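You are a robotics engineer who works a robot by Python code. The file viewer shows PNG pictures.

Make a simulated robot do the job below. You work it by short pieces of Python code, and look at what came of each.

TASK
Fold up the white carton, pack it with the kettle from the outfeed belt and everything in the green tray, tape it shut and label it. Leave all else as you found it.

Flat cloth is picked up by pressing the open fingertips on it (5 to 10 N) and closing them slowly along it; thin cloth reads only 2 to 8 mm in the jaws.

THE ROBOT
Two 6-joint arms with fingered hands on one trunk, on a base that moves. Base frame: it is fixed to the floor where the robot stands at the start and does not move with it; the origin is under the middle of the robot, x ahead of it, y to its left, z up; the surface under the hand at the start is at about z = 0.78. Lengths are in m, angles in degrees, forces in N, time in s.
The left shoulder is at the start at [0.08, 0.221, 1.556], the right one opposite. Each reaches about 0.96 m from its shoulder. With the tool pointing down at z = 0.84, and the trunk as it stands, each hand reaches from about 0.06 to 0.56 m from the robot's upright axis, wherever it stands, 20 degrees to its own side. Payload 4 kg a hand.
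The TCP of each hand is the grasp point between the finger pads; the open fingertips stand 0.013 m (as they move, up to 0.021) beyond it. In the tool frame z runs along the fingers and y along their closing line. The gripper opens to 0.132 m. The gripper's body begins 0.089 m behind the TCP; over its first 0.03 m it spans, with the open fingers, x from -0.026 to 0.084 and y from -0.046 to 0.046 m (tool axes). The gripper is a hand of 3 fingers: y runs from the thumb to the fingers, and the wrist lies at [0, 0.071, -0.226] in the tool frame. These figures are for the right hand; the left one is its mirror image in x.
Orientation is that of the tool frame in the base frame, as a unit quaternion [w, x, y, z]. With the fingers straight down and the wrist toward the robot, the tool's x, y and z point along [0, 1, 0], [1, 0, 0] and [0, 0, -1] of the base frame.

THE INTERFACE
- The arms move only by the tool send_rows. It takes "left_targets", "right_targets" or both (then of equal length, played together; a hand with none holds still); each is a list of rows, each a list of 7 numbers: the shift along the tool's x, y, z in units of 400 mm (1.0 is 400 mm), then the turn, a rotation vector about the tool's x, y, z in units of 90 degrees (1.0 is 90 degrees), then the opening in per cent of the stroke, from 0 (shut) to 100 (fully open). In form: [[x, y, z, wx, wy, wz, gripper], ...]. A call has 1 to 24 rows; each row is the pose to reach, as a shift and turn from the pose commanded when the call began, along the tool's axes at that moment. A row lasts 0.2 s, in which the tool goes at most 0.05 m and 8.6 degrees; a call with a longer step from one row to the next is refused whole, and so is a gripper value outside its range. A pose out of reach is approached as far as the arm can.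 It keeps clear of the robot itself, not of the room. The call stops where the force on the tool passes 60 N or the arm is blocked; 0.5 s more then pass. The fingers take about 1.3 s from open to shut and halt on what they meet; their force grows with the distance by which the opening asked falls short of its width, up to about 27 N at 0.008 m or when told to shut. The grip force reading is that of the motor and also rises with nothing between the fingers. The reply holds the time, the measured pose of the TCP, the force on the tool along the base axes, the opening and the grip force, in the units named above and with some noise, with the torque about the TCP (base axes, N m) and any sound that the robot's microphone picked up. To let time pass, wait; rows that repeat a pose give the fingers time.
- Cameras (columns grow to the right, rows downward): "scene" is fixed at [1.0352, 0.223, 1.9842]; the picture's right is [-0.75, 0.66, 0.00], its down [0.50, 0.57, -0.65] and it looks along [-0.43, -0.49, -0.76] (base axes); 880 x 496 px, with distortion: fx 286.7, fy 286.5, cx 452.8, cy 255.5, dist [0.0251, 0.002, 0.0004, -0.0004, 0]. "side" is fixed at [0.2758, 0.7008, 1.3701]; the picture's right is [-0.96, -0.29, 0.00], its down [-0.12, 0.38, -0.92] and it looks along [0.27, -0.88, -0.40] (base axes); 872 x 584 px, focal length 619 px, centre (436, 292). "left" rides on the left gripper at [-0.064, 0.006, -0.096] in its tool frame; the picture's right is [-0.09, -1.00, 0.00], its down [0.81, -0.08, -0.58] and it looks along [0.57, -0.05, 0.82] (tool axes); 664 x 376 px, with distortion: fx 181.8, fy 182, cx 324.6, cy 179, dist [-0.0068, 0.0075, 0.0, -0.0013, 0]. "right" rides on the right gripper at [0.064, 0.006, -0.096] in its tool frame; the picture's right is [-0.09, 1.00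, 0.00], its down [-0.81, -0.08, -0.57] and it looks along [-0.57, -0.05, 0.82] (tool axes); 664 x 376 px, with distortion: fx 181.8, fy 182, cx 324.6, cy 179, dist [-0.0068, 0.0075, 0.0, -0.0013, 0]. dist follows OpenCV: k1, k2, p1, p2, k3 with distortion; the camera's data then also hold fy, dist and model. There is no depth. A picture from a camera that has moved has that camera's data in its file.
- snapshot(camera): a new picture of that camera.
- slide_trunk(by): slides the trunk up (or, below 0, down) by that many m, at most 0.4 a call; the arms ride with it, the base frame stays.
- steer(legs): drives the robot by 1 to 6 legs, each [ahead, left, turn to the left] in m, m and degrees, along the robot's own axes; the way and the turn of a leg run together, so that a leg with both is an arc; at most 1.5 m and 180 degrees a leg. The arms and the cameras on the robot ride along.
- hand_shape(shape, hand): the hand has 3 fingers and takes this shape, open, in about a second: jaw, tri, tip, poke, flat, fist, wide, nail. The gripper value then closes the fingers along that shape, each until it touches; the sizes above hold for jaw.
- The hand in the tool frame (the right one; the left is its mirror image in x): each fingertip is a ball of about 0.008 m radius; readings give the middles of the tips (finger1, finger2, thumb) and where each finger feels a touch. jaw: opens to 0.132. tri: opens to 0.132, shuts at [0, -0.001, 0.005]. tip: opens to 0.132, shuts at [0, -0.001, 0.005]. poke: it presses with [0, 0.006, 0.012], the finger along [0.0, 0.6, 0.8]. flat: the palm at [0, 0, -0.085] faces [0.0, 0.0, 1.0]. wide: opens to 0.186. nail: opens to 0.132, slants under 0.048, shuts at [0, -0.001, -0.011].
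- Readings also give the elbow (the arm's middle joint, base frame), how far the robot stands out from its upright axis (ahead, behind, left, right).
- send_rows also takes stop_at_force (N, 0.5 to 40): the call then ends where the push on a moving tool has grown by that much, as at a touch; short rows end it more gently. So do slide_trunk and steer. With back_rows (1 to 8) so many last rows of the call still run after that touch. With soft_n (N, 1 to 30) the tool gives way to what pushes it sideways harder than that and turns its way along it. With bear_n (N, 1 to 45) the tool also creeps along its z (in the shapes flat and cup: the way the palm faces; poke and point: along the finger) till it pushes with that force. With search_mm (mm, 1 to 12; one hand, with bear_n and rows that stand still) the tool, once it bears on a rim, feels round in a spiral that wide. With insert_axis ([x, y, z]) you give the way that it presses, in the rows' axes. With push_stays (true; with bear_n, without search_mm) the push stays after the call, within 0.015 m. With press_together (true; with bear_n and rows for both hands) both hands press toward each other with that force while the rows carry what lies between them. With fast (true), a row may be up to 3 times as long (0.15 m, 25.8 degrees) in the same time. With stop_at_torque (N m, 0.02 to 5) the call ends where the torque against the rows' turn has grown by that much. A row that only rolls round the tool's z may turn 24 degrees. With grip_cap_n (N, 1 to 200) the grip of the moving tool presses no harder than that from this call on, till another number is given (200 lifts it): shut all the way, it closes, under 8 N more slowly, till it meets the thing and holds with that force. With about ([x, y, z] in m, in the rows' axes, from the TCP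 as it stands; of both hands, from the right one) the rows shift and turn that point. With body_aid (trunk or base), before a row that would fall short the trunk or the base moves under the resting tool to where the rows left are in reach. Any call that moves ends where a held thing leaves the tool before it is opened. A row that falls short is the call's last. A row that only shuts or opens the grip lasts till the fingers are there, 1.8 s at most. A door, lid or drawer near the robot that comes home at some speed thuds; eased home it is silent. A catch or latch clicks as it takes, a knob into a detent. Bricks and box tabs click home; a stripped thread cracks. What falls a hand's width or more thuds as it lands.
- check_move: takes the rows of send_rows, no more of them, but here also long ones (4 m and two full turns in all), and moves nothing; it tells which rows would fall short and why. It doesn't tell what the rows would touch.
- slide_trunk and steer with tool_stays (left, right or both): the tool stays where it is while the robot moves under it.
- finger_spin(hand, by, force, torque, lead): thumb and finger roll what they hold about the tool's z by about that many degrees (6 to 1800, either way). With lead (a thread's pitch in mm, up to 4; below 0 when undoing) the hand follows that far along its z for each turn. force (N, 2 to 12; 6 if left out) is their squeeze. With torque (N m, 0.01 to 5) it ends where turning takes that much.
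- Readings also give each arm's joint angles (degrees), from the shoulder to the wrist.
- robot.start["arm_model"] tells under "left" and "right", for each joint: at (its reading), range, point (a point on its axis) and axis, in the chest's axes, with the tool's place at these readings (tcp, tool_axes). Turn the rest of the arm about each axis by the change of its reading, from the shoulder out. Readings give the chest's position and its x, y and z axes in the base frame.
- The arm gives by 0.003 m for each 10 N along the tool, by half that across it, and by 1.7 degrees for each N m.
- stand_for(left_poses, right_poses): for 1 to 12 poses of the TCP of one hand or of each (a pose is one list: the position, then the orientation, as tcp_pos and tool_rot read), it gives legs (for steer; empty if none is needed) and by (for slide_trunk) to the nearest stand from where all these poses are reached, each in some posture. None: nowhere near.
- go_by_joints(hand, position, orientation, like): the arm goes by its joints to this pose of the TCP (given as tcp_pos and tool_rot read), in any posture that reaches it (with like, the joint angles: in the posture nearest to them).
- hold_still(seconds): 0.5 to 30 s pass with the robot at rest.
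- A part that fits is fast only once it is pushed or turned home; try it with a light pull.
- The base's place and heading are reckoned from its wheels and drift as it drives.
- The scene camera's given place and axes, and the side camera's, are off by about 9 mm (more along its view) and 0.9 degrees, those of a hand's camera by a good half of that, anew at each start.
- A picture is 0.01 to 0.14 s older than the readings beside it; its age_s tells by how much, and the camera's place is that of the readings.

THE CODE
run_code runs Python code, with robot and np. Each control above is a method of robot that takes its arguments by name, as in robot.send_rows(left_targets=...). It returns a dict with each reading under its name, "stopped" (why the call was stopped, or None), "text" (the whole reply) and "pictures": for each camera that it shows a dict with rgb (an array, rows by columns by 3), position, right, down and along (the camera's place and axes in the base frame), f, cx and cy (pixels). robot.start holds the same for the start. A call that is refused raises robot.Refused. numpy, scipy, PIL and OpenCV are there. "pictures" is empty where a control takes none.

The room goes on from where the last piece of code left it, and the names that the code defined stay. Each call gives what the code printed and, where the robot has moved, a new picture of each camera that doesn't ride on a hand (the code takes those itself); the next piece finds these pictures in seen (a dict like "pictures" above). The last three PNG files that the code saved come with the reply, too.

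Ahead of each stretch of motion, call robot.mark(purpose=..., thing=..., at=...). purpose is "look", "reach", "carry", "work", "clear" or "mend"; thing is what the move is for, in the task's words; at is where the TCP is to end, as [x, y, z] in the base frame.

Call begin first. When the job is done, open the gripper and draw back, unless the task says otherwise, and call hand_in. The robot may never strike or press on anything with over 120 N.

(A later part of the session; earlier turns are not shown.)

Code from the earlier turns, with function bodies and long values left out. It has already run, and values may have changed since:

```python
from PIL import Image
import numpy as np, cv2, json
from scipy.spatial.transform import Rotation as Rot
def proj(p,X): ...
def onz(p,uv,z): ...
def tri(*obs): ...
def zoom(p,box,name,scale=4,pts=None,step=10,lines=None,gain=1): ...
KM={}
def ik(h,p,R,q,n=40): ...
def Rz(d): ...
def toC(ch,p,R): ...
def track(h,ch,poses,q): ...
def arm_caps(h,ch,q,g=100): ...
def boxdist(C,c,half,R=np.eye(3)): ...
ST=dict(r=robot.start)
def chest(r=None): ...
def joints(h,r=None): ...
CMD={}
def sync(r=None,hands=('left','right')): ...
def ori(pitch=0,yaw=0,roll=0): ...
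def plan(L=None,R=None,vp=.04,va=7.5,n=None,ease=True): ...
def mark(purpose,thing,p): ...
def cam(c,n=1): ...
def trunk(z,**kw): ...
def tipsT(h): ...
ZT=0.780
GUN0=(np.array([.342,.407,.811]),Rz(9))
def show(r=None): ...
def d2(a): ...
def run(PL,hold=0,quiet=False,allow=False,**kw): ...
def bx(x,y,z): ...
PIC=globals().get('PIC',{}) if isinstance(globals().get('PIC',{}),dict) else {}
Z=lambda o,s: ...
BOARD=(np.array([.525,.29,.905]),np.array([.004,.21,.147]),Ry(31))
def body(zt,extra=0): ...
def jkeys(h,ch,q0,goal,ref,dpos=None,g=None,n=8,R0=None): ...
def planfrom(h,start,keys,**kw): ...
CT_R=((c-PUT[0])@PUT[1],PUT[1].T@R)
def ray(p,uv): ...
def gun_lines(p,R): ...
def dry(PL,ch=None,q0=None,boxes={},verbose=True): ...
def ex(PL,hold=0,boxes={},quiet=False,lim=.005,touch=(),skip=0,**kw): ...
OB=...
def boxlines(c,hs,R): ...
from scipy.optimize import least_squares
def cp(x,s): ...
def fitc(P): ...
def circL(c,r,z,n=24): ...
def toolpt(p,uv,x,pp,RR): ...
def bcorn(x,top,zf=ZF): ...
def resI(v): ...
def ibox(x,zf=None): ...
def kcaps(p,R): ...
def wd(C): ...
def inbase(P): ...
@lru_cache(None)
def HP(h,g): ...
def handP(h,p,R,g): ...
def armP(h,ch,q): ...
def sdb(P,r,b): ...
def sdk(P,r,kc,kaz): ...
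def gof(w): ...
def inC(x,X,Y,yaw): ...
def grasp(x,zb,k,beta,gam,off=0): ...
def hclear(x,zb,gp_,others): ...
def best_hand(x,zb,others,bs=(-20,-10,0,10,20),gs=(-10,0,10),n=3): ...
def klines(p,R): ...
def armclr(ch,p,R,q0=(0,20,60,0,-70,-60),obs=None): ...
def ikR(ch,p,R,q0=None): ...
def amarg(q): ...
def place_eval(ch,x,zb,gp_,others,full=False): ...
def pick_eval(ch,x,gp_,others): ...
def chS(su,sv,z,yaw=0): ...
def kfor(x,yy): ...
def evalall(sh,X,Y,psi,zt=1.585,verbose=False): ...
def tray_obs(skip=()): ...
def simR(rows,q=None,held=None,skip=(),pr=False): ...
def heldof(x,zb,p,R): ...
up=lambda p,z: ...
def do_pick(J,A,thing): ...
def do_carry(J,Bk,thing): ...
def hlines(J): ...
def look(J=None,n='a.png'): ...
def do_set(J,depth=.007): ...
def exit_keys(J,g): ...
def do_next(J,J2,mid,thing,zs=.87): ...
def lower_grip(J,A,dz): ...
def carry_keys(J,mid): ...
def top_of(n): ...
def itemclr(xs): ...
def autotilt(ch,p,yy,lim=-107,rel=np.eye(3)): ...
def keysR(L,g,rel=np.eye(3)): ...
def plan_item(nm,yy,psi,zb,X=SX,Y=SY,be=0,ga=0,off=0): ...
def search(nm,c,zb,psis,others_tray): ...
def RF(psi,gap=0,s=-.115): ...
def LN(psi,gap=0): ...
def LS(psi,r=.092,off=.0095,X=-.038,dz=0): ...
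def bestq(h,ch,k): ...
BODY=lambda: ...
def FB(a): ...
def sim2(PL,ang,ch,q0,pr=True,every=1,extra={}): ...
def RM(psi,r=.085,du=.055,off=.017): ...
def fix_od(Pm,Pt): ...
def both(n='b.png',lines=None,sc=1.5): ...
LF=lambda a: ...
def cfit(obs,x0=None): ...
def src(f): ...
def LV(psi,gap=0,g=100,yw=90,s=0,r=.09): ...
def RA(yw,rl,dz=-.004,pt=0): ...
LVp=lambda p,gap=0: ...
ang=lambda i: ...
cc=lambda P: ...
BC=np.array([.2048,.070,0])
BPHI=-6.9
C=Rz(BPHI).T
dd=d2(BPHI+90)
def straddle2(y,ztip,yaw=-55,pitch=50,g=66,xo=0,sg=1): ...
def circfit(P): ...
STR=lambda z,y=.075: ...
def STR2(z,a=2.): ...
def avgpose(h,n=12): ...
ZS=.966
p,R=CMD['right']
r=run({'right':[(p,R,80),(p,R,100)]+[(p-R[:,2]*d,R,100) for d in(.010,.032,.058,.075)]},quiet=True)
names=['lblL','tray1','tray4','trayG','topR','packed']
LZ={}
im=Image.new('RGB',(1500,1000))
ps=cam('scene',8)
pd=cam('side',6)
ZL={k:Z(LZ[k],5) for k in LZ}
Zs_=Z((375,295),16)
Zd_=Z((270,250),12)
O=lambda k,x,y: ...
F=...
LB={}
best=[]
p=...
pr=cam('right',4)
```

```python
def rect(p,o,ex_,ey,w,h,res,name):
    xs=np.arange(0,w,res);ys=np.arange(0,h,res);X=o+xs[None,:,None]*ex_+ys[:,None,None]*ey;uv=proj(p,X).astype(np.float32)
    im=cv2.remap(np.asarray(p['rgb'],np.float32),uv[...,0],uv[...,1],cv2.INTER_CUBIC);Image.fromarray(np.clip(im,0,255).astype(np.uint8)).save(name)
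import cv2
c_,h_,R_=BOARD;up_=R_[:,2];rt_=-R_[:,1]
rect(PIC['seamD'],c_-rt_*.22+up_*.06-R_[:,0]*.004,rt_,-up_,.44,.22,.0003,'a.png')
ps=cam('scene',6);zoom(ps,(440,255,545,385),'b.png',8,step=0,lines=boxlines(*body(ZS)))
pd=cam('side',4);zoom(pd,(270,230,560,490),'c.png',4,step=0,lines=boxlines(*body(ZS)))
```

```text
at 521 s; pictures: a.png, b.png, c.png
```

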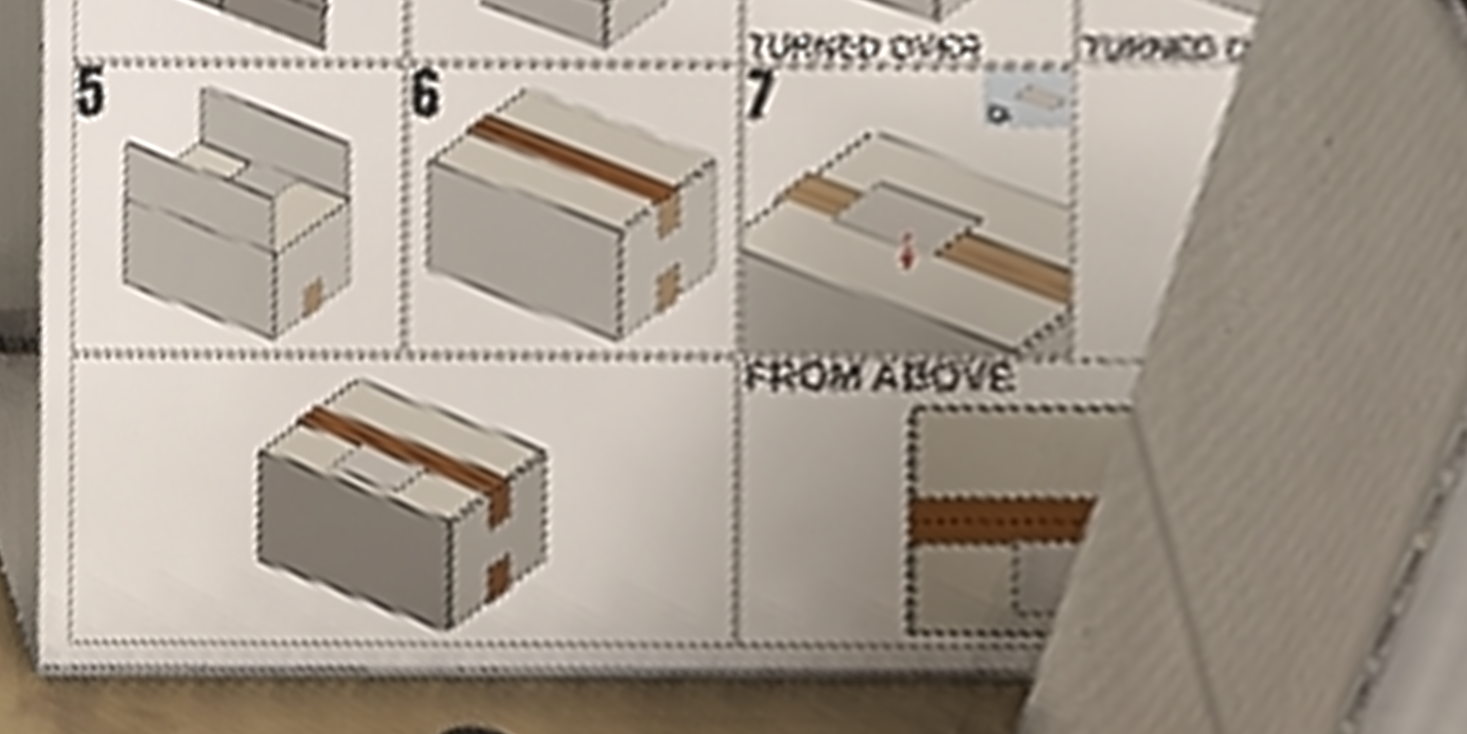

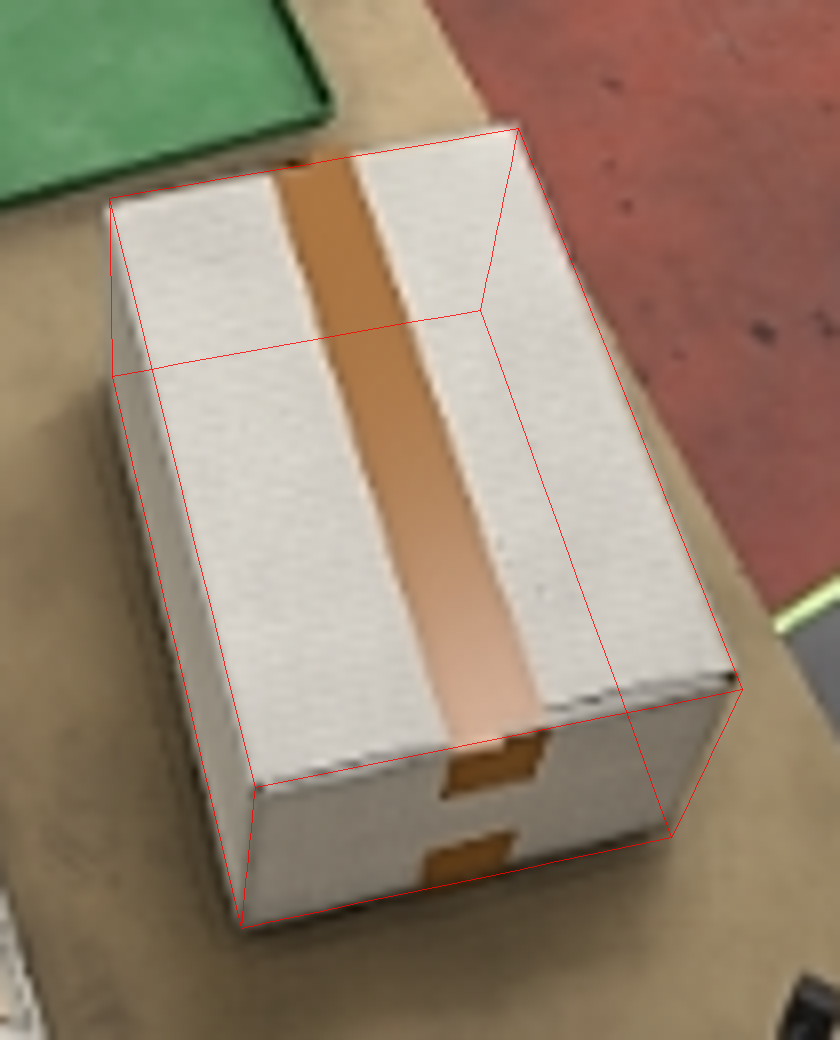

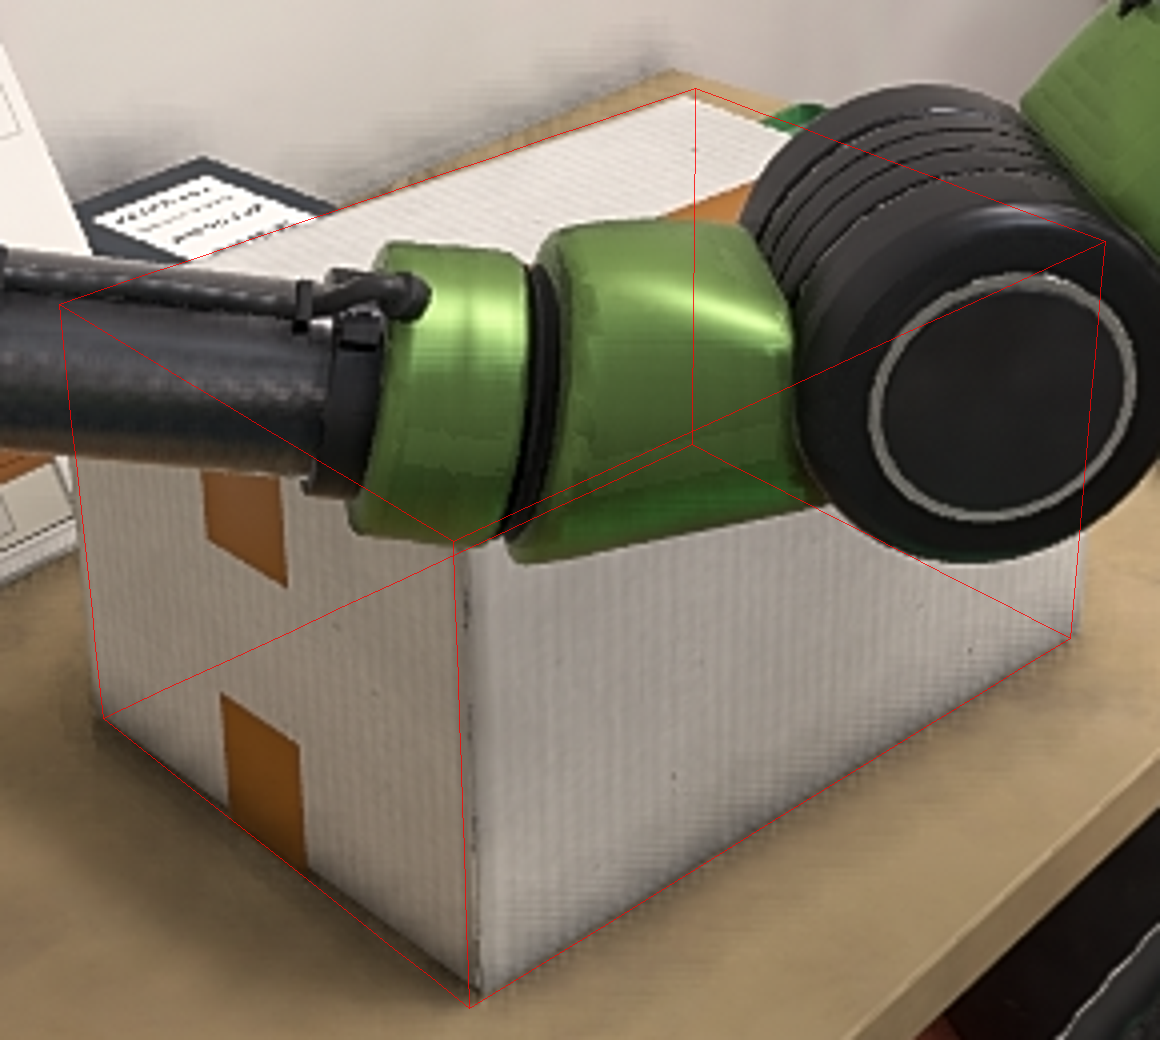

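```python
BC=BC+C.T@np.array([.001,-.002,0])
LZ0=.857;LU0=.488;LV0=-.026;LL=.113;LW=.0755
DISP=(np.array([.57,-.0265,.8175]),np.array([.057,.058,.0375]),np.eye(3))
ch=chest();chAt=lambda z:(ch[0]+[0,0,z-ch[0][2]],ch[1])
def pinch(yaw,pitch,du=.011,dv=0):
    "thumb ball du inside the label's front edge, touching its underside"
    R=ori(pitch,yaw);tb=np.array([0,-.009,.004]);return np.array([LU0+du,LV0+dv,LZ0-.0085])-R@tb,R
for yaw in(10,20,30,40):
    for pitch in(18,24,30,36):
        p,R=pinch(yaw,pitch);o=[]
        for tz in(1.32,1.38):
            q,er=ik('right',*toC(chAt(tz),p,R),np.radians([15,40,50,0,-60,0]));Cc=arm_caps('right',chAt(tz),q,25)
            o.append('%s e%.3f c%.3f'%(np.degrees(q).round(0).astype(int).tolist(),er,boxdist(Cc,*body(ZS))))
        Q=Rz(BPHI+90);o2=[]
        for tilt in(10,):
            Rp=Rot.from_rotvec(-C.T@np.array([1.,0,0])*np.radians(tilt)).as_matrix()@Q@R;pp=bx(-.062,-.046,ZS+.025)
            for tz in(1.5,1.58):
                q,er=ik('right',*toC(chAt(tz),pp,Rp),np.radians([27,19,70,5,-98,-88]));o2.append('%s e%.3f c%.3f'%(np.degrees(q).round(0).astype(int).tolist(),er,boxdist(arm_caps('right',chAt(tz),q,0),*body(ZS))))
        print(yaw,pitch,o,'|',o2)
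```

```text
10 18 ['[17, 29, 64, 9, -63, -16] e0.000 c-0.037', '[17, 31, 51, 10, -51, -19] e0.000 c-0.025'] | ['[29, 6, 95, 22, -109, -104] e0.000 c-0.007', '[29, 7, 81, 20, -96, -109] e0.000 c-0.007']
10 24 ['[16, 32, 62, 7, -70, -15] e0.000 c-0.022', '[16, 34, 49, 7, -58, -17] e0.000 c-0.002'] | ['[27, 6, 98, 16, -110, -102] e0.000 c-0.001', '[27, 5, 85, 15, -97, -106] e0.000 c-0.001']
10 30 ['[16, 36, 59, 5, -76, -14] e0.000 c-0.007', '[16, 38, 46, 5, -64, -15] e0.000 c0.019'] | ['[24, 5, 101, 10, -110, -101] e0.000 c0.004', '[24, 4, 89, 10, -97, -104] e0.000 c0.004']
10 36 ['[16, 40, 55, 3, -81, -13] e0.000 c0.011', '[16, 42, 41, 3, -69, -14] e0.000 c0.035'] | ['[21, 5, 104, 4, -111, -100] e0.000 c0.004', '[21, 4, 92, 4, -98, -101] e0.000 c0.004']
20 18 ['[20, 32, 60, 16, -64, -31] e0.000 c-0.030', '[20, 34, 46, 18, -52, -35] e0.000 c-0.023'] | ['[27, 11, 88, 20, -112, -112] e0.000 c-0.007', '[27, 12, 74, 19, -99, -116] e0.000 c-0.007']
20 24 ['[19, 35, 59, 12, -70, -29] e0.000 c-0.016', '[19, 37, 45, 14, -59, -32] e0.000 c0.002'] | ['[25, 10, 92, 15, -112, -111] e0.000 c-0.001', '[25, 10, 79, 14, -99, -114] e0.000 c-0.001']
20 30 ['[19, 38, 56, 9, -76, -27] e0.000 c-0.001', '[19, 40, 42, 10, -64, -29] e0.000 c0.026'] | ['[23, 9, 96, 9, -112, -110] e0.000 c0.004', '[23, 9, 83, 9, -99, -112] e0.000 c0.004']
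20 36 ['[18, 42, 51, 6, -81, -26] e0.000 c0.017', '[18, 45, 36, 6, -68, -27] e0.000 c0.043'] | ['[20, 8, 99, 3, -112, -109] e0.000 c0.004', '[20, 7, 87, 3, -99, -110] e0.000 c0.004']
30 18 ['[23, 36, 53, 22, -65, -46] e0.000 c-0.018', '[23, 40, 35, 26, -53, -52] e0.000 c-0.009'] | ['[25, 15, 82, 18, -114, -120] e0.000 c-0.008', '[25, 17, 66, 16, -101, -124] e0.000 c-0.008']
30 24 ['[22, 38, 52, 17, -71, -42] e0.000 c-0.005', '[22, 42, 35, 19, -58, -47] e0.000 c0.011'] | ['[23, 14, 87, 13, -114, -119] e0.000 c-0.002', '[23, 15, 72, 12, -101, -122] e0.000 c-0.002']
30 30 ['[21, 41, 50, 13, -75, -40] e0.000 c0.010', '[21, 45, 32, 14, -62, -43] e0.000 c0.034'] | ['[21, 13, 91, 8, -114, -118] e0.000 c0.004', '[21, 13, 78, 7, -100, -120] e0.000 c0.004']
30 36 ['[20, 45, 45, 9, -79, -38] e0.000 c0.028', '[20, 51, 24, 9, -64, -41] e0.000 c0.053'] | ['[19, 12, 94, 3, -113, -118] e0.000 c0.004', '[19, 11, 82, 2, -100, -119] e0.000 c0.004']
40 18 ['[25, 42, 42, 28, -66, -60] e0.000 c0.001', '[25, 48, 21, 31, -52, -68] e0.005 c0.012'] | ['[23, 20, 75, 15, -115, -128] e0.002 c-0.009', '[23, 22, 58, 14, -101, -131] e0.000 c-0.009']
40 24 ['[24, 44, 42, 21, -70, -56] e0.000 c0.012', '[24, 51, 18, 25, -55, -63] e0.004 c0.028'] | ['[21, 18, 81, 11, -115, -127] e0.000 c-0.003', '[21, 19, 65, 10, -101, -130] e0.000 c-0.003']
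40 30 ['[23, 47, 40, 16, -74, -53] e0.000 c0.027', '[22, 58, 8, 19, -54, -60] e0.007 c0.043'] | ['[19, 16, 85, 6, -114, -127] e0.000 c0.003', '[19, 17, 72, 6, -101, -128] e0.000 c0.003']
40 36 ['[21, 50, 36, 11, -77, -50] e0.000 c0.044', '[21, 62, 2, 12, -55, -55] e0.011 c0.044'] | ['[17, 15, 90, 1, -113, -127] e0.000 c0.004', '[17, 14, 77, 1, -100, -127] e0.000 c0.004']
at 521 s; pictures: none, as the robot has not moved
```

```python
TZ=1.375;chN=chAt(TZ);dz=TZ-ch[0][2]
YW,PT=26,30
pin=pinch(YW,PT);preP=(pin[0]-pin[1][:,2]*.055+[0,0,.012],pin[1])
st=(CMD['right'][0]+[0,0,dz],CMD['right'][1],100);q0={h:joints(h) for h in KM}
def AT(p,yy,g):
    R,t=autotilt(chN,np.array(p,float),yy,lim=-106);return (np.array(p,float),R,g)
via=AT((.235,-.155,1.035),112,45)
keys=[AT((.23,.40,1.02),135,90),AT((.235,.28,1.04),132,80),AT((.24,.08,1.04),124,60),via]
R1=planfrom('right',st,keys,vp=.045)
qv=track('right',chN,[(p,R) for p,R,g in R1],q0['right'])[0][-1]
preU=(preP[0]-pin[1][:,2]*.03+[0,0,.04],pin[1])
k2=jkeys('right',chN,qv,preU,[20,30,65,12,-75,-35],dpos=[(.5,(0,0,.02))],g=(45,30),n=5)+[(*preP,30)]
R2=planfrom('right',via,k2,vp=.04,va=7.5)
bxl=dict(body=body(ZS),board=BOARD,disp=DISP,tray=OB['tray'],roll=OB['roll'],label=(np.array([LU0+LL/2,LV0,LZ0]),np.array([LL/2,LW/2,.001]),np.eye(3)))
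print(len(R1),len(R2));dry({'right':R1+R2},ch=chN,q0=q0,boxes=bxl);print(ST['clr']['body_r'].round(3))
c=via[0]+via[1]@np.array([.064,.006,-.096]);print('cam',cc(c),via[1][:,2].round(2))
pv=dict(pr);Rc=via[1]@CT_R[1];pv.update(position=c,right=Rc[:,0],down=Rc[:,1],along=Rc[:,2]);print(proj(pv,np.array([bx(x,-.168,z) for x in(-.024,.024) for z in(.96,.91)])).round(0))
c=preP[0]+preP[1]@np.array([.064,.006,-.096]);Rc=preP[1]@CT_R[1];pv.update(position=c,right=Rc[:,0],down=Rc[:,1],along=Rc[:,2]);print(proj(pv,np.array([LB[k] for k in('lab FL','lab FR','lab BR','lab BL')])).round(0))
```

```text
16 17
right n 33 err 0.0002 margin [ 70.  77.  29. 120.   9.  33.] min|j6| 79 step 12 end [ 23.  32.  64.  12. -79. -37.]
  arms 0.147@0 {'table_r': (0.082, 32), 'body_r': (0.003, 31), 'board_r': (0.111, 32), 'disp_r': (0.058, 32), 'tray_r': (0.154, 32), 'roll_r': (0.123, 0), 'label_r': (0.033, 32)}
[0.147 0.131 0.105 0.077 0.064 0.064 0.054 0.054 0.054 0.053 0.054 0.054 0.054 0.054 0.054 0.056 0.053 0.046 0.04  0.038 0.036 0.039 0.045 0.049 0.045 0.043
 0.042 0.038 0.029 0.02  0.009 0.003 0.007]
cam [-0.006 -0.243  1.129] [ 0.03 -0.01 -1.  ]
[[426.  65.]
 [404.  61.]
 [389. 121.]
 [378. 106.]]
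[[314.  92.]
 [301. 181.]
 [349. 171.]
 [357. 116.]]
at 521 s; pictures: none, as the robot has not moved
```

```python
TZ=1.36;chN=chAt(TZ);dz=TZ-ch[0][2];YW,PT=32,31
pin=pinch(YW,PT);preP=(pin[0]-d2(YW)*.024+[0,0,.003],pin[1]);preU=(preP[0]-d2(YW)*.012+[0,0,.07],pin[1])
st=(CMD['right'][0]+[0,0,dz],CMD['right'][1],100)
via=AT((.25,-.145,1.03),108,45)
keys=[AT((.23,.40,1.015),135,90),AT((.235,.28,1.035),132,80),AT((.245,.08,1.035),122,60),via]
R1=planfrom('right',st,keys,vp=.045)
qv=track('right',chN,[(p,R) for p,R,g in R1],q0['right'])[0][-1]
k2=jkeys('right',chN,qv,preU,[22,35,60,14,-78,-42],dpos=[(.5,(0,0,.02))],g=(45,30),n=5)+[(*preP,30)]
R2=planfrom('right',via,k2,vp=.04,va=7.5)
print(len(R1),len(R2));dry({'right':R1+R2+[(*pin,30),(*pin,0)]},ch=chN,q0=q0,boxes=bxl);print(ST['clr']['body_r'].round(3),ST['clr']['label_r'][-6:].round(3),ST['clr']['disp_r'][-4:].round(3))
ok=ST['ok'] and ST['clr']['body_r'].min()>.012
if ok:
    mark('reach','label',preP[0]);r=trunk(TZ)
    R1=plan(R=keys,vp=.045)['right'];r=ex({'right':R1},boxes=bxl)
    pr=cam('right',4);PIC['tailR']=pr;zoom(pr,(0,0,664,376),'a.png',2,step=0,lines=boxlines(*body(ZS)));zoom(pr,(320,0,500,160),'b.png',6,step=0,gain=1.2)
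```

```text
16 17
right n 35 err 0.0001 margin [ 70.  77.  28. 120.   9.  39.] min|j6| 68 step 12 end [ 21.  45.  37.  13. -68. -44.]
  arms 0.147@0 {'table_r': (0.042, 33), 'body_r': (0.024, 30), 'board_r': (0.077, 33), 'disp_r': (-0.001, 34), 'tray_r': (0.132, 32), 'roll_r': (0.109, 0), 'label_r': (-0.004, 34)}
[0.14  0.131 0.109 0.079 0.061 0.059 0.05  0.048 0.048 0.048 0.048 0.048 0.048 0.048 0.047 0.048 0.044 0.037 0.03  0.029 0.037 0.05  0.06  0.05  0.041 0.033
 0.029 0.028 0.028 0.03  0.024 0.027 0.028 0.034 0.034] [ 0.048  0.025  0.012  0.016  0.014 -0.004] [ 0.036  0.022  0.013 -0.001]
left [0.22  0.718 1.068] z [ 0.92  0.06 -0.38] y [0.06 0.95 0.29] F [0.1 0.6 0.1]  T [ 0.02 -0.05  0.02] w 0.1007 gf 0.1 q [  32.   25.   96.   63. -100.   31.]
right [0.229 0.445 0.949] z [ 0.02  0.05 -1.  ] y [-0.7   0.71  0.02] F [-0.4  0.1  0.1]  T [ 0.   -0.03  0.02] w 0.1319 gf 0.1 q [ -37.   49.   53.  -40. -100.  -92.]
t 522.6 []
chest [-0.372  0.185  1.358]
right n 16 err 0.0001 margin [ 70.  77.  28. 120.   8.  38.] min|j6| 102 step 12 end [  19.   25.  110.  -38. -106. -134.]
  arms 0.148@0 {'table_r': (0.172, 0), 'body_r': (0.047, 14), 'board_r': (0.225, 0), 'disp_r': (0.293, 9), 'tray_r': (0.198, 15), 'roll_r': (0.11, 0), 'label_r': (0.272, 10)}
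!! off right 0.0047 0.4
left [0.22  0.716 1.07 ] z [ 0.92  0.06 -0.38] y [0.06 0.95 0.29] F [-0.3 -0.9 -0.4]  T [-0.02  0.01  0.03] w 0.1007 gf 0.1 q [  32.   25.   96.   63. -100.   31.]
right [ 0.249 -0.144  1.026] z [ 0.1  -0.02 -1.  ] y [-0.3   0.95 -0.05] F [ 0.3  0.1 -0.2]  T [-0.01 -0.03  0.01] w 0.0594 gf 0.0 q [  20.   24.  111.  -38. -106. -134.]
t 527.0 []
at 527 s; pictures: scene, side, a.png, b.png
```

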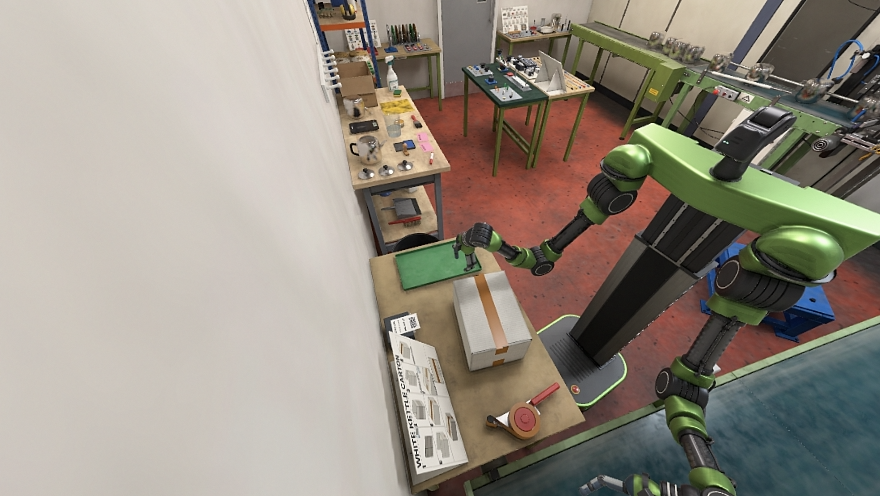

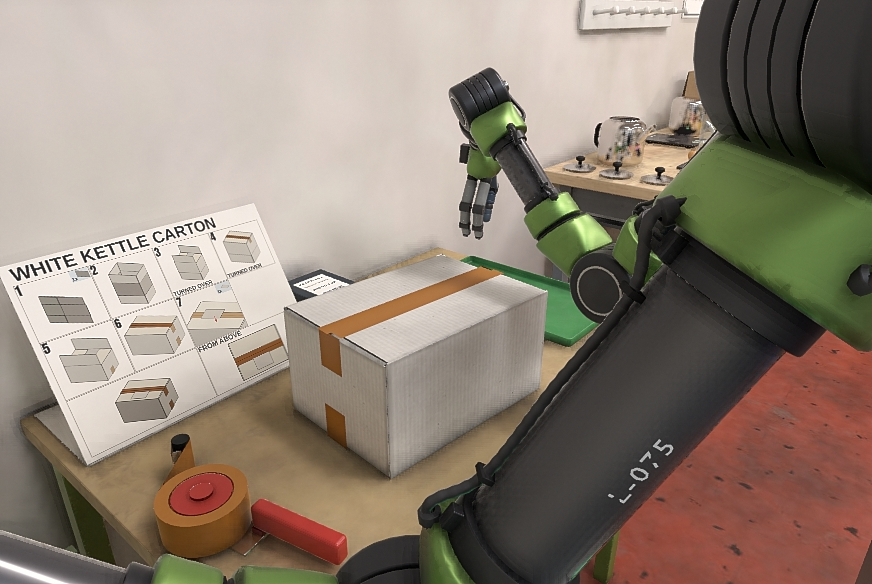

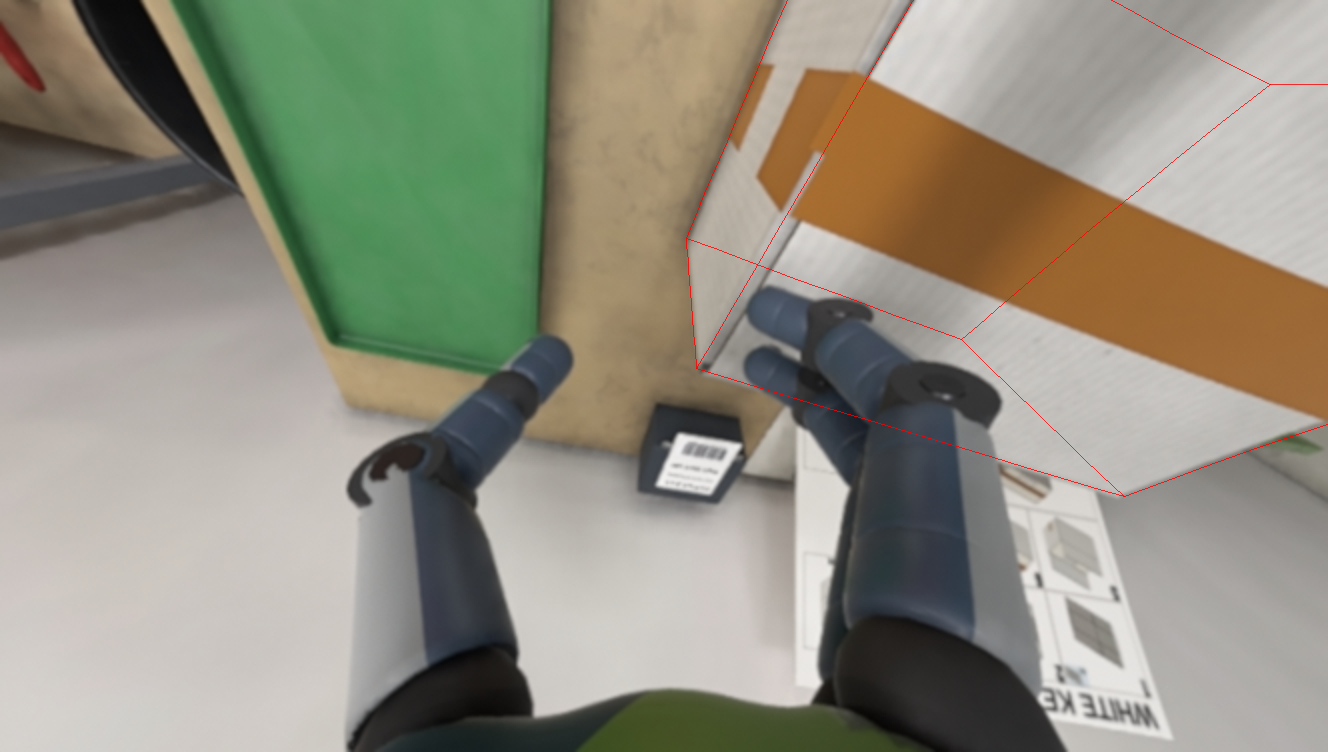

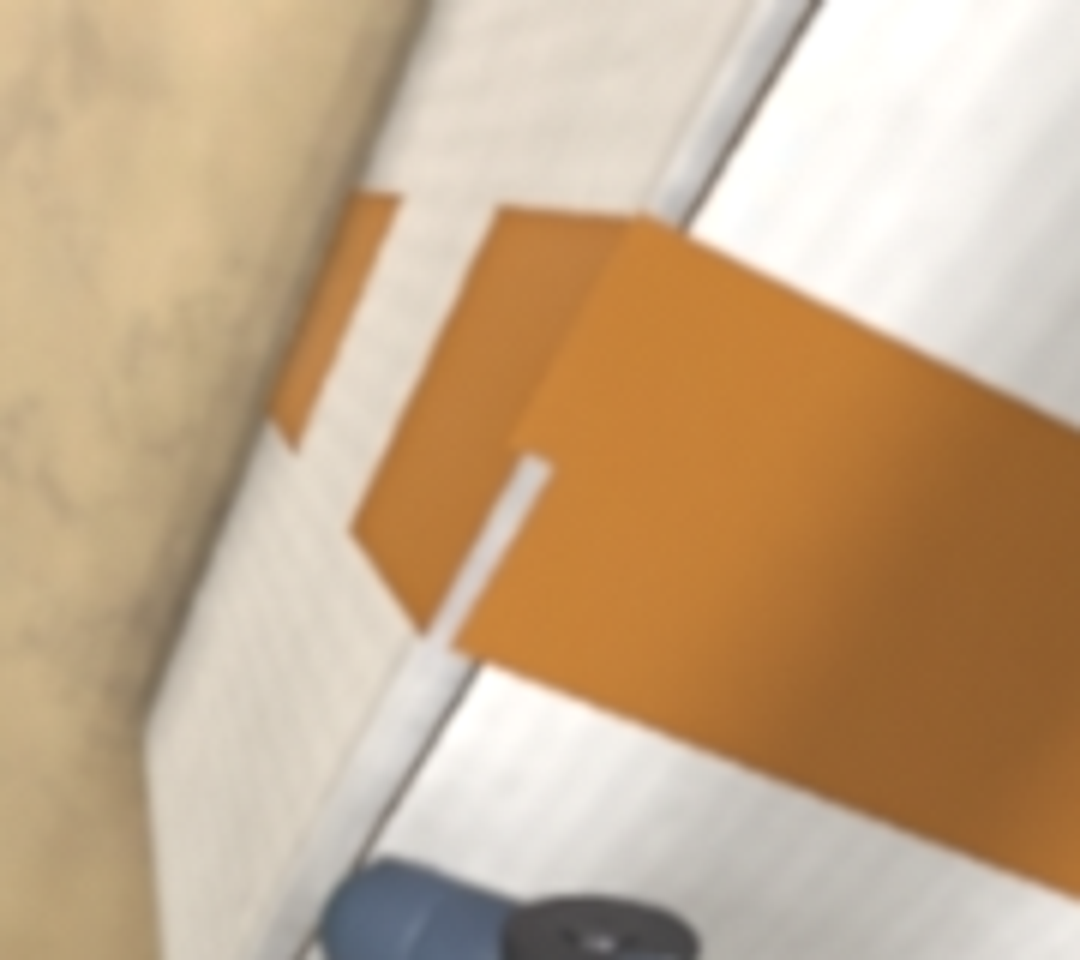

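```python
def onY(p,uv,Y):
    d=ray(p,uv);o=np.array(p['position']);t=(Y-(o-BC)@dd)/(d@dd);return o+d*t
Zt=Z((320,0),6);print('tail ends',[cc(onY(pr,Zt(*uv),-.167)) for uv in((500,207),(352,528),(402,195),(298,455))])
sync(hands=('right',));ch=chest()
k2=jkeys('right',ch,joints('right'),preU,[22,35,60,14,-78,-42],dpos=[(.5,(0,0,.02))],g=(45,34),n=5)
PL=plan(R=k2+[(preP[0]+[0,0,.03]-d2(YW)*.004,pin[1],34)],vp=.04,va=7.5)
mark('reach','label',preP[0])
r=ex(PL,boxes=bxl,lim=.012)
pr=cam('right',4);PIC['lab1']=pr
def lab_lines(c,R): 
    P=[c+R@np.array([a*LL/2,b*LW/2,0]) for a,b in((-1,1),(-1,-1),(1,-1),(1,1))];return list(zip(P,P[1:]+P[:1]))
LAB0=(np.array([LU0+LL/2,LV0,LZ0]),np.eye(3))
zoom(pr,(0,0,664,376),'a.png',2,step=0,lines=lab_lines(*LAB0)+boxlines(*DISP)+boxlines(*body(ZS)))
zoom(pr,(230,50,430,280),'b.png',5,step=10)
zoom(PIC['tailR'],(305,190,385,260),'c.png',12,step=10,lines=lab_lines(*LAB0))
```

```text
tail ends [array([-0.02 , -0.167,  0.9  ]), array([ 0.027, -0.167,  0.906]), array([-0.02 , -0.167,  0.83 ]), array([ 0.028, -0.167,  0.841])]
right n 16 err 0.0000 margin [ 84.  86.  38. 128.  10.  43.] min|j6| 79 step 8 end [ 22.  38.  54.  13. -79. -43.]
  arms 0.332@0 {'table_r': (0.073, 15), 'body_r': (0.024, 14), 'board_r': (0.096, 15), 'disp_r': (0.039, 15), 'tray_r': (0.148, 15), 'roll_r': (0.425, 15), 'label_r': (0.014, 15)}
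left [0.22  0.716 1.07 ] z [ 0.92  0.06 -0.38] y [0.06 0.95 0.29] F [ 0.5 -0.   0.7]  T [ 0.03  0.01 -0.01] w 0.1007 gf 0.0 q [  32.   25.   96.   63. -100.   31.]
right [ 0.478 -0.042  0.894] z [ 0.73  0.46 -0.51] y [0.43 0.27 0.86] F [-0.1  0.3 -0.6]  T [-0.01  0.01 -0.01] w 0.0449 gf 0.1 q [ 23.  37.  58.  13. -80. -43.]
t 530.8 []
at 531 s; pictures: scene, side, a.png, b.png, c.png
```

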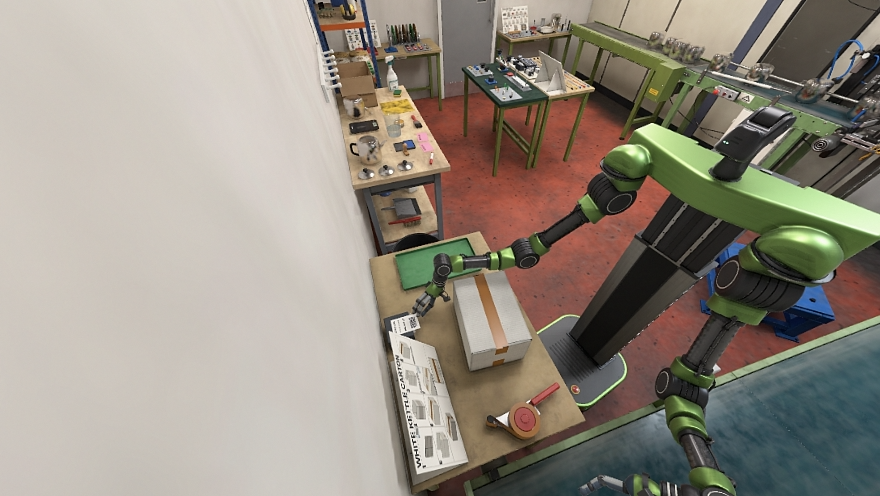

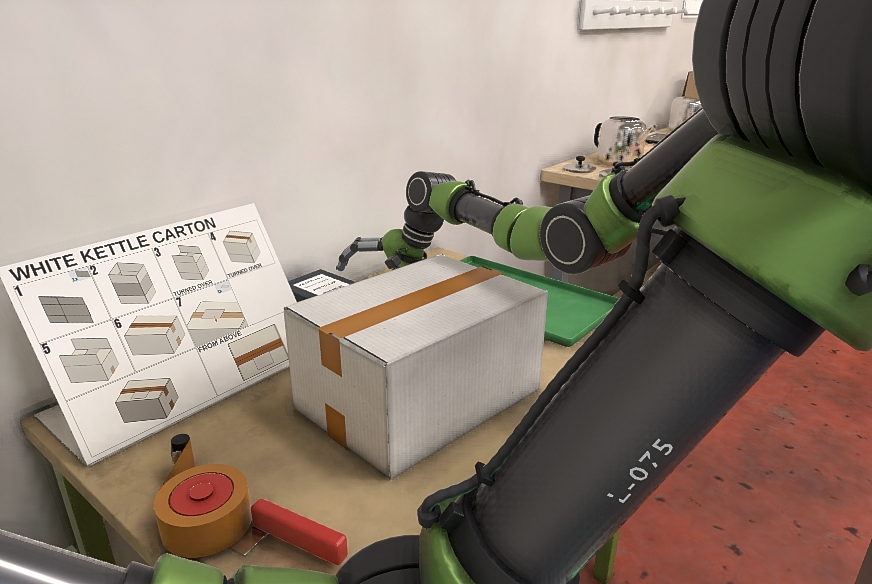

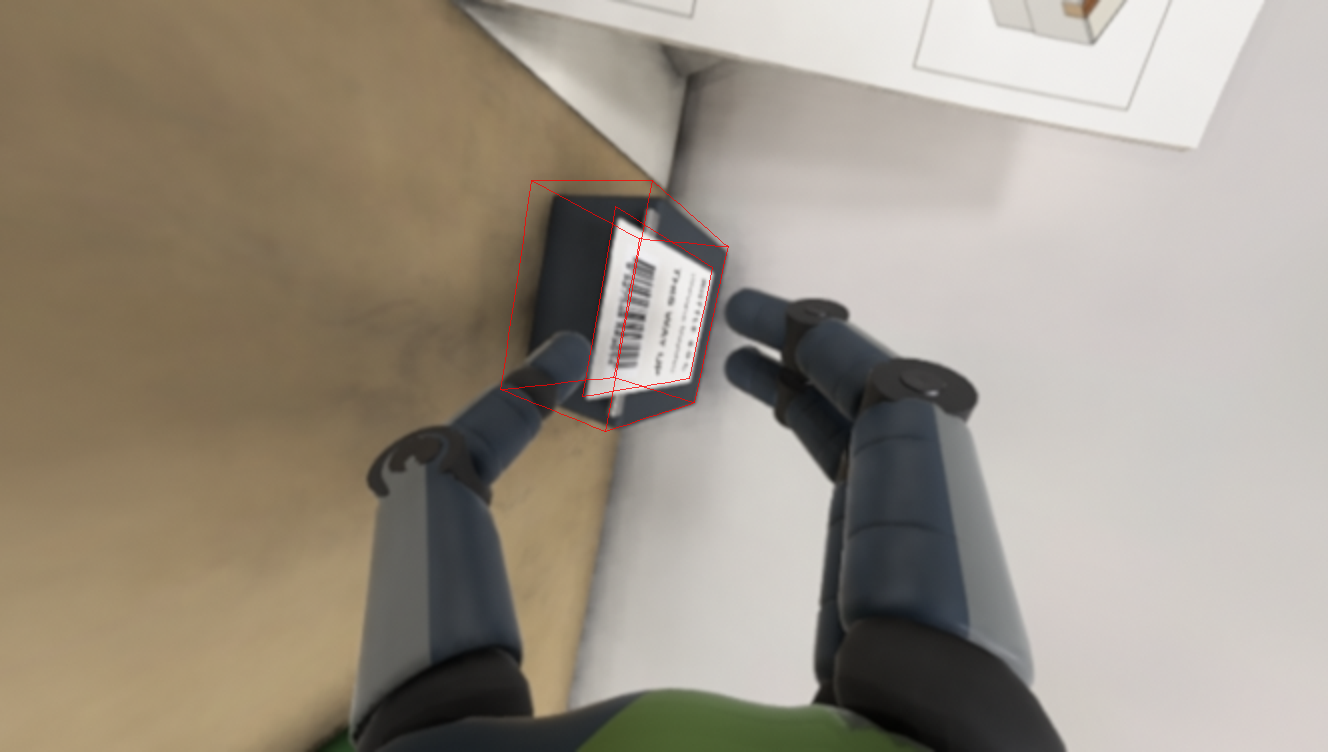

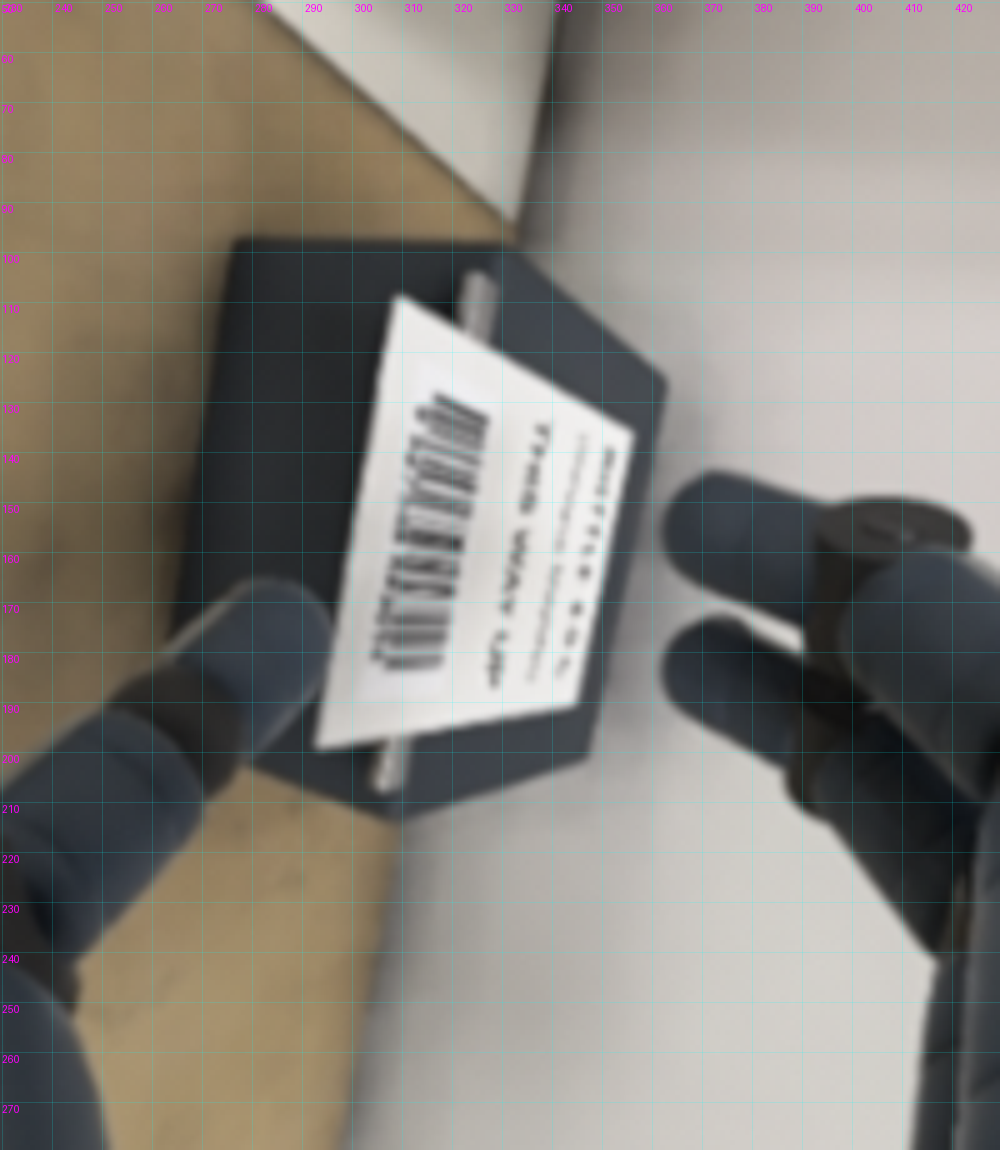

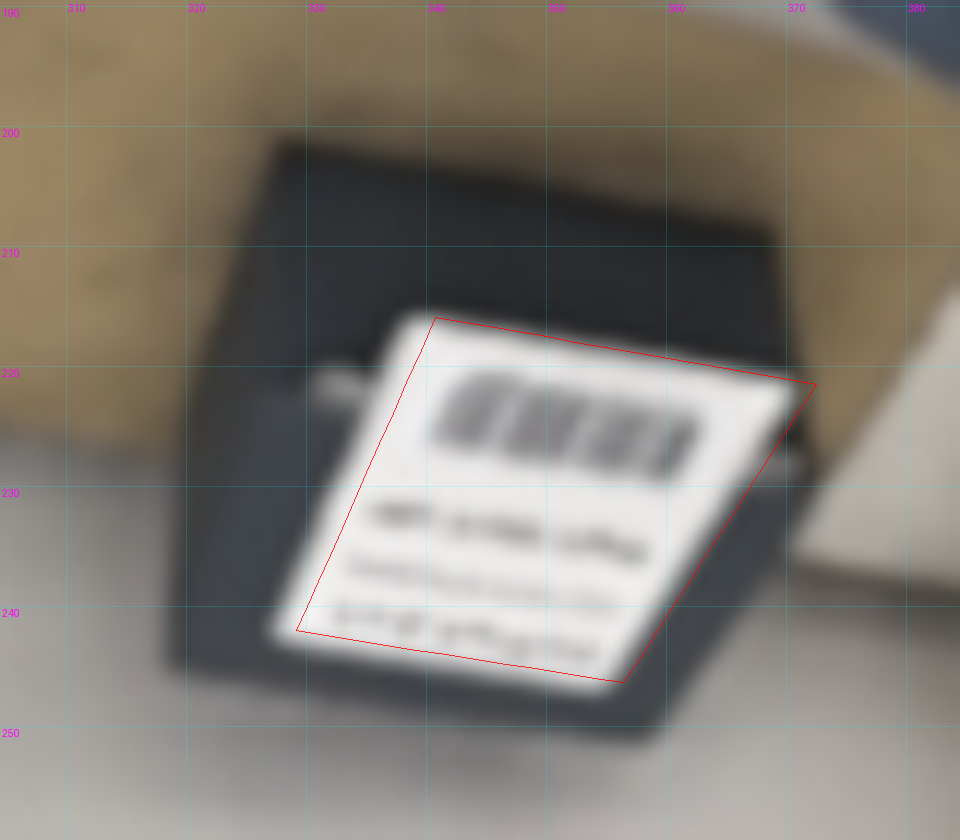

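```python
Z1=Z((230,50),5);Z0=Z((305,190),12);p1=PIC['lab1'];p0_=PIC['tailR']
cor1=dict(FL=(396,293),FR=(314,750),BR=(577,705),BL=(635,431));cor0=dict(FR=(405,312),FL=(800,388),BL=(608,697),BR=(265,640))
for k in cor1: print(k,*tri((p1,Z1(*cor1[k])),(p0_,Z0(*cor0[k]))),'scene' ,tri((p1,Z1(*cor1[k])),(ps,Zs_(*{'FL':(730,520),'FR':(662,288),'BR':(247,403),'BL':(300,620)}[k])))[0] if k!='BL' else '')
print('box bottom FL',onz(p1,Z1(234,238),ZT),onz(p0_,Z0(772,225),ZT),'FR',onz(p0_,Z0(278,142),ZT))
print('bar R',*tri((p1,Z1(388,792)),(p0_,Z0(312,385))),'bar L',*tri((p1,Z1(480,272)),(p0_,Z0(795,462))))
SG=dict(FL=(-1,1),FR=(-1,-1),BR=(1,-1),BL=(1,1))
def labfit(obs,c0,R0,size=None,w=1e-3):
    def res(x):
        R=Rot.from_rotvec(np.radians(x[3:6])).as_matrix()@R0;l,w_=(size or (x[6]/1000+LL,x[7]/1000+LW))
        return np.r_[np.concatenate([proj(p,c0+x[:3]/1000+R@np.array([SG[k][0]*l/2,SG[k][1]*w_/2,0]))-np.array(uv) for p,k,uv in obs]),x*w]
    s=least_squares(res,np.zeros(8));print(s.x.round(2),s.fun[:-8].round(1));return c0+s.x[:3]/1000,Rot.from_rotvec(np.radians(s.x[3:6])).as_matrix()@R0
o1=[(p1,k,Z1(*v)) for k,v in cor1.items()];o0=[(p0_,k,Z0(*v)) for k,v in cor0.items()]
print(labfit(o1+o0,*LAB0)[0]);print(labfit(o1,*LAB0,size=(LL,LW))[0])
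print('tips',tipsT('right'));zoom(p1,(230,50,430,280),'b.png',5,step=0,pts=tipsT('right'))
```

```text
FL [0.487 0.008 0.859] [0.0001, 0.0001] scene [0.488 0.008 0.858]
FR [ 0.496 -0.068  0.852] [0.001, 0.001] scene [ 0.489 -0.065  0.858]
BR [ 0.614 -0.068  0.853] [0.0005, 0.0005] scene [ 0.604 -0.066  0.858]
BL [0.608 0.01  0.856] [0.0006, 0.0006] scene 
box bottom FL [0.53 0.03 0.78] [0.528 0.03  0.78 ] FR [ 0.53  -0.087  0.78 ]
bar R [ 0.522 -0.079  0.852] [0.0009, 0.0009] bar L [0.52  0.021 0.852] [0.0009, 0.0009]
[ 9.06 -2.53 -3.25  0.21 -0.86 -0.    2.46  2.4 ] [-0.1 -0.3 -0.3  0.1 -0.2  0.1  0.2 -0.1  0.   0.8 -0.7  0.2 -0.4 -0.1  0.4  0.2]
[ 0.554 -0.029  0.854]
[ 4.51 -2.46 -0.8   0.01 -0.66 -0.02  0.    0.  ] [-0.  -0.   0.   0.  -0.  -0.1  0.   0.1]
[ 0.549 -0.028  0.856]
tips [[ 0.488 -0.021  0.917]
 [ 0.502 -0.041  0.918]
 [ 0.467 -0.049  0.865]]
at 531 s; pictures: b.png
```

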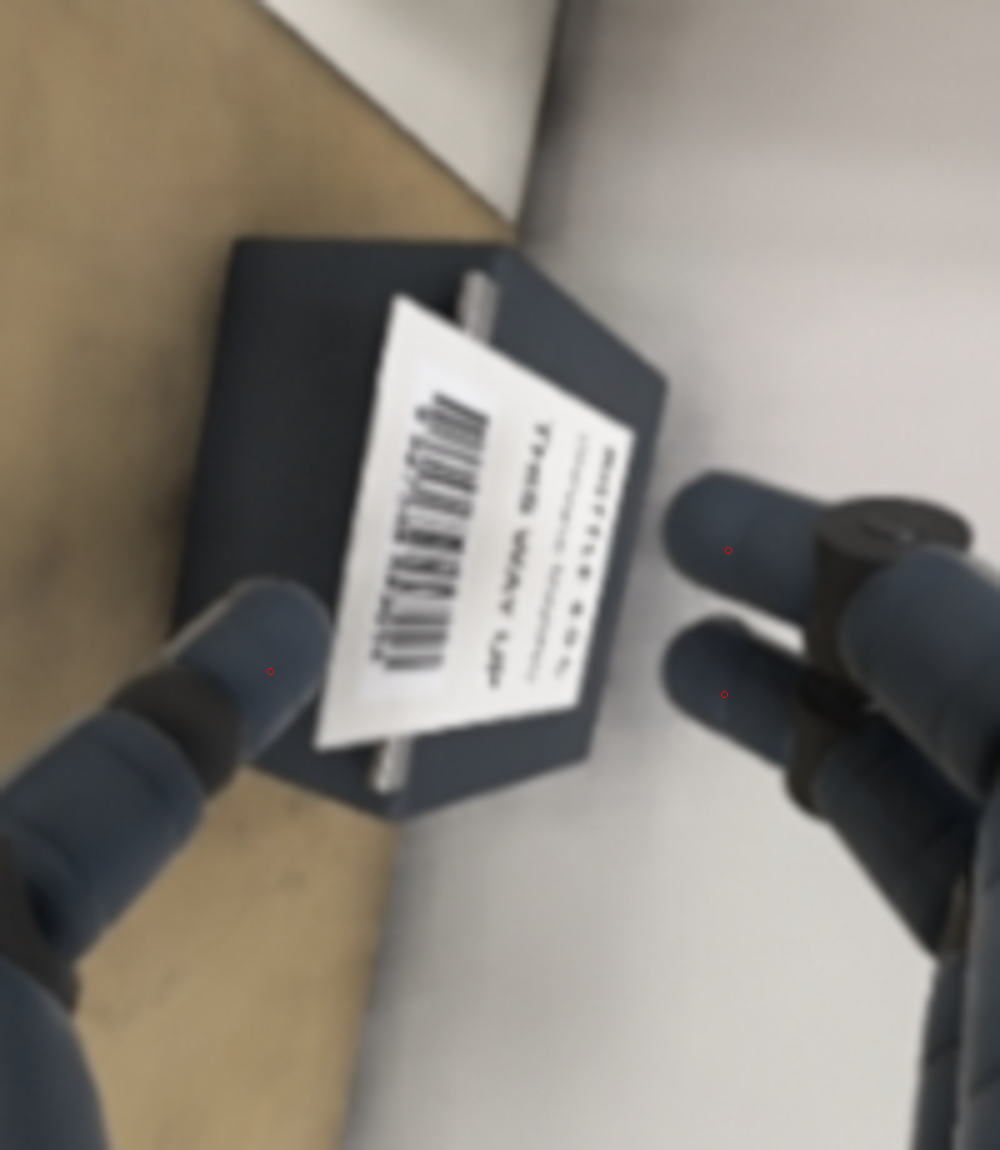

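```python
LU0,LV0,LZ0=.4935,-.0285,.8555;LAB0=(np.array([LU0+LL/2,LV0,LZ0]),np.eye(3))
DISP=(np.array([.582,-.0285,.817]),np.array([.054,.058,.037]),np.eye(3))
bxl.update(disp=DISP,label=(LAB0[0],np.array([LL/2,LW/2,.0005]),np.eye(3)))
pin=pinch(YW,PT,du=.0095);pin=(pin[0]+[0,0,.001],pin[1]);print(pin[0])
PL=plan(R=[(pin[0]-d2(YW)*.022+[0,0,.008],pin[1],32),(pin[0]-d2(YW)*.010+[0,0,.001],pin[1],28),(*pin,24)],vp=.014)
mark('reach','label',pin[0])
r=ex(PL,boxes=bxl,lim=.004,hold=1);print(tipsT('right'))
pr=cam('right',4);PIC['lab2']=pr
zoom(pr,(230,50,430,280),'b.png',5,step=0,lines=lab_lines(*LAB0))
ps=cam('scene',4);zoom(ps,(380,280,460,350),'a.png',12,step=0,pts=tipsT('right'),lines=lab_lines(*LAB0))
```

```text
[ 0.504 -0.028  0.858]
right n 6 err 0.0000 margin [ 85.  77.  30. 151.  37. 127.] min|j6| 66 step 5 end [ 21.  47.  32.  13. -66. -45.]
  arms 0.332@5 {'table_r': (0.045, 4), 'body_r': (0.028, 0), 'board_r': (0.08, 5), 'disp_r': (0.014, 5), 'tray_r': (0.134, 2), 'roll_r': (0.413, 5), 'label_r': (0.012, 5)}
left [0.221 0.717 1.07 ] z [ 0.92  0.06 -0.38] y [0.06 0.95 0.29] F [ 0.5  0.4 -0.1]  T [ 0.01 -0.02  0.  ] w 0.1007 gf 0.1 q [  32.   25.   96.   63. -101.   31.]
right [ 0.505 -0.031  0.86 ] z [ 0.73  0.46 -0.51] y [0.43 0.27 0.86] F [-0.4  0.   0.7]  T [0.01 0.03 0.  ] w 0.0308 gf 0.0 q [ 21.  45.  38.  13. -68. -44.]
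t 533.6 []
[[ 0.512 -0.012  0.877]
 [ 0.526 -0.032  0.877]
 [ 0.498 -0.036  0.836]]
at 534 s; pictures: scene, side, b.png, a.png
```

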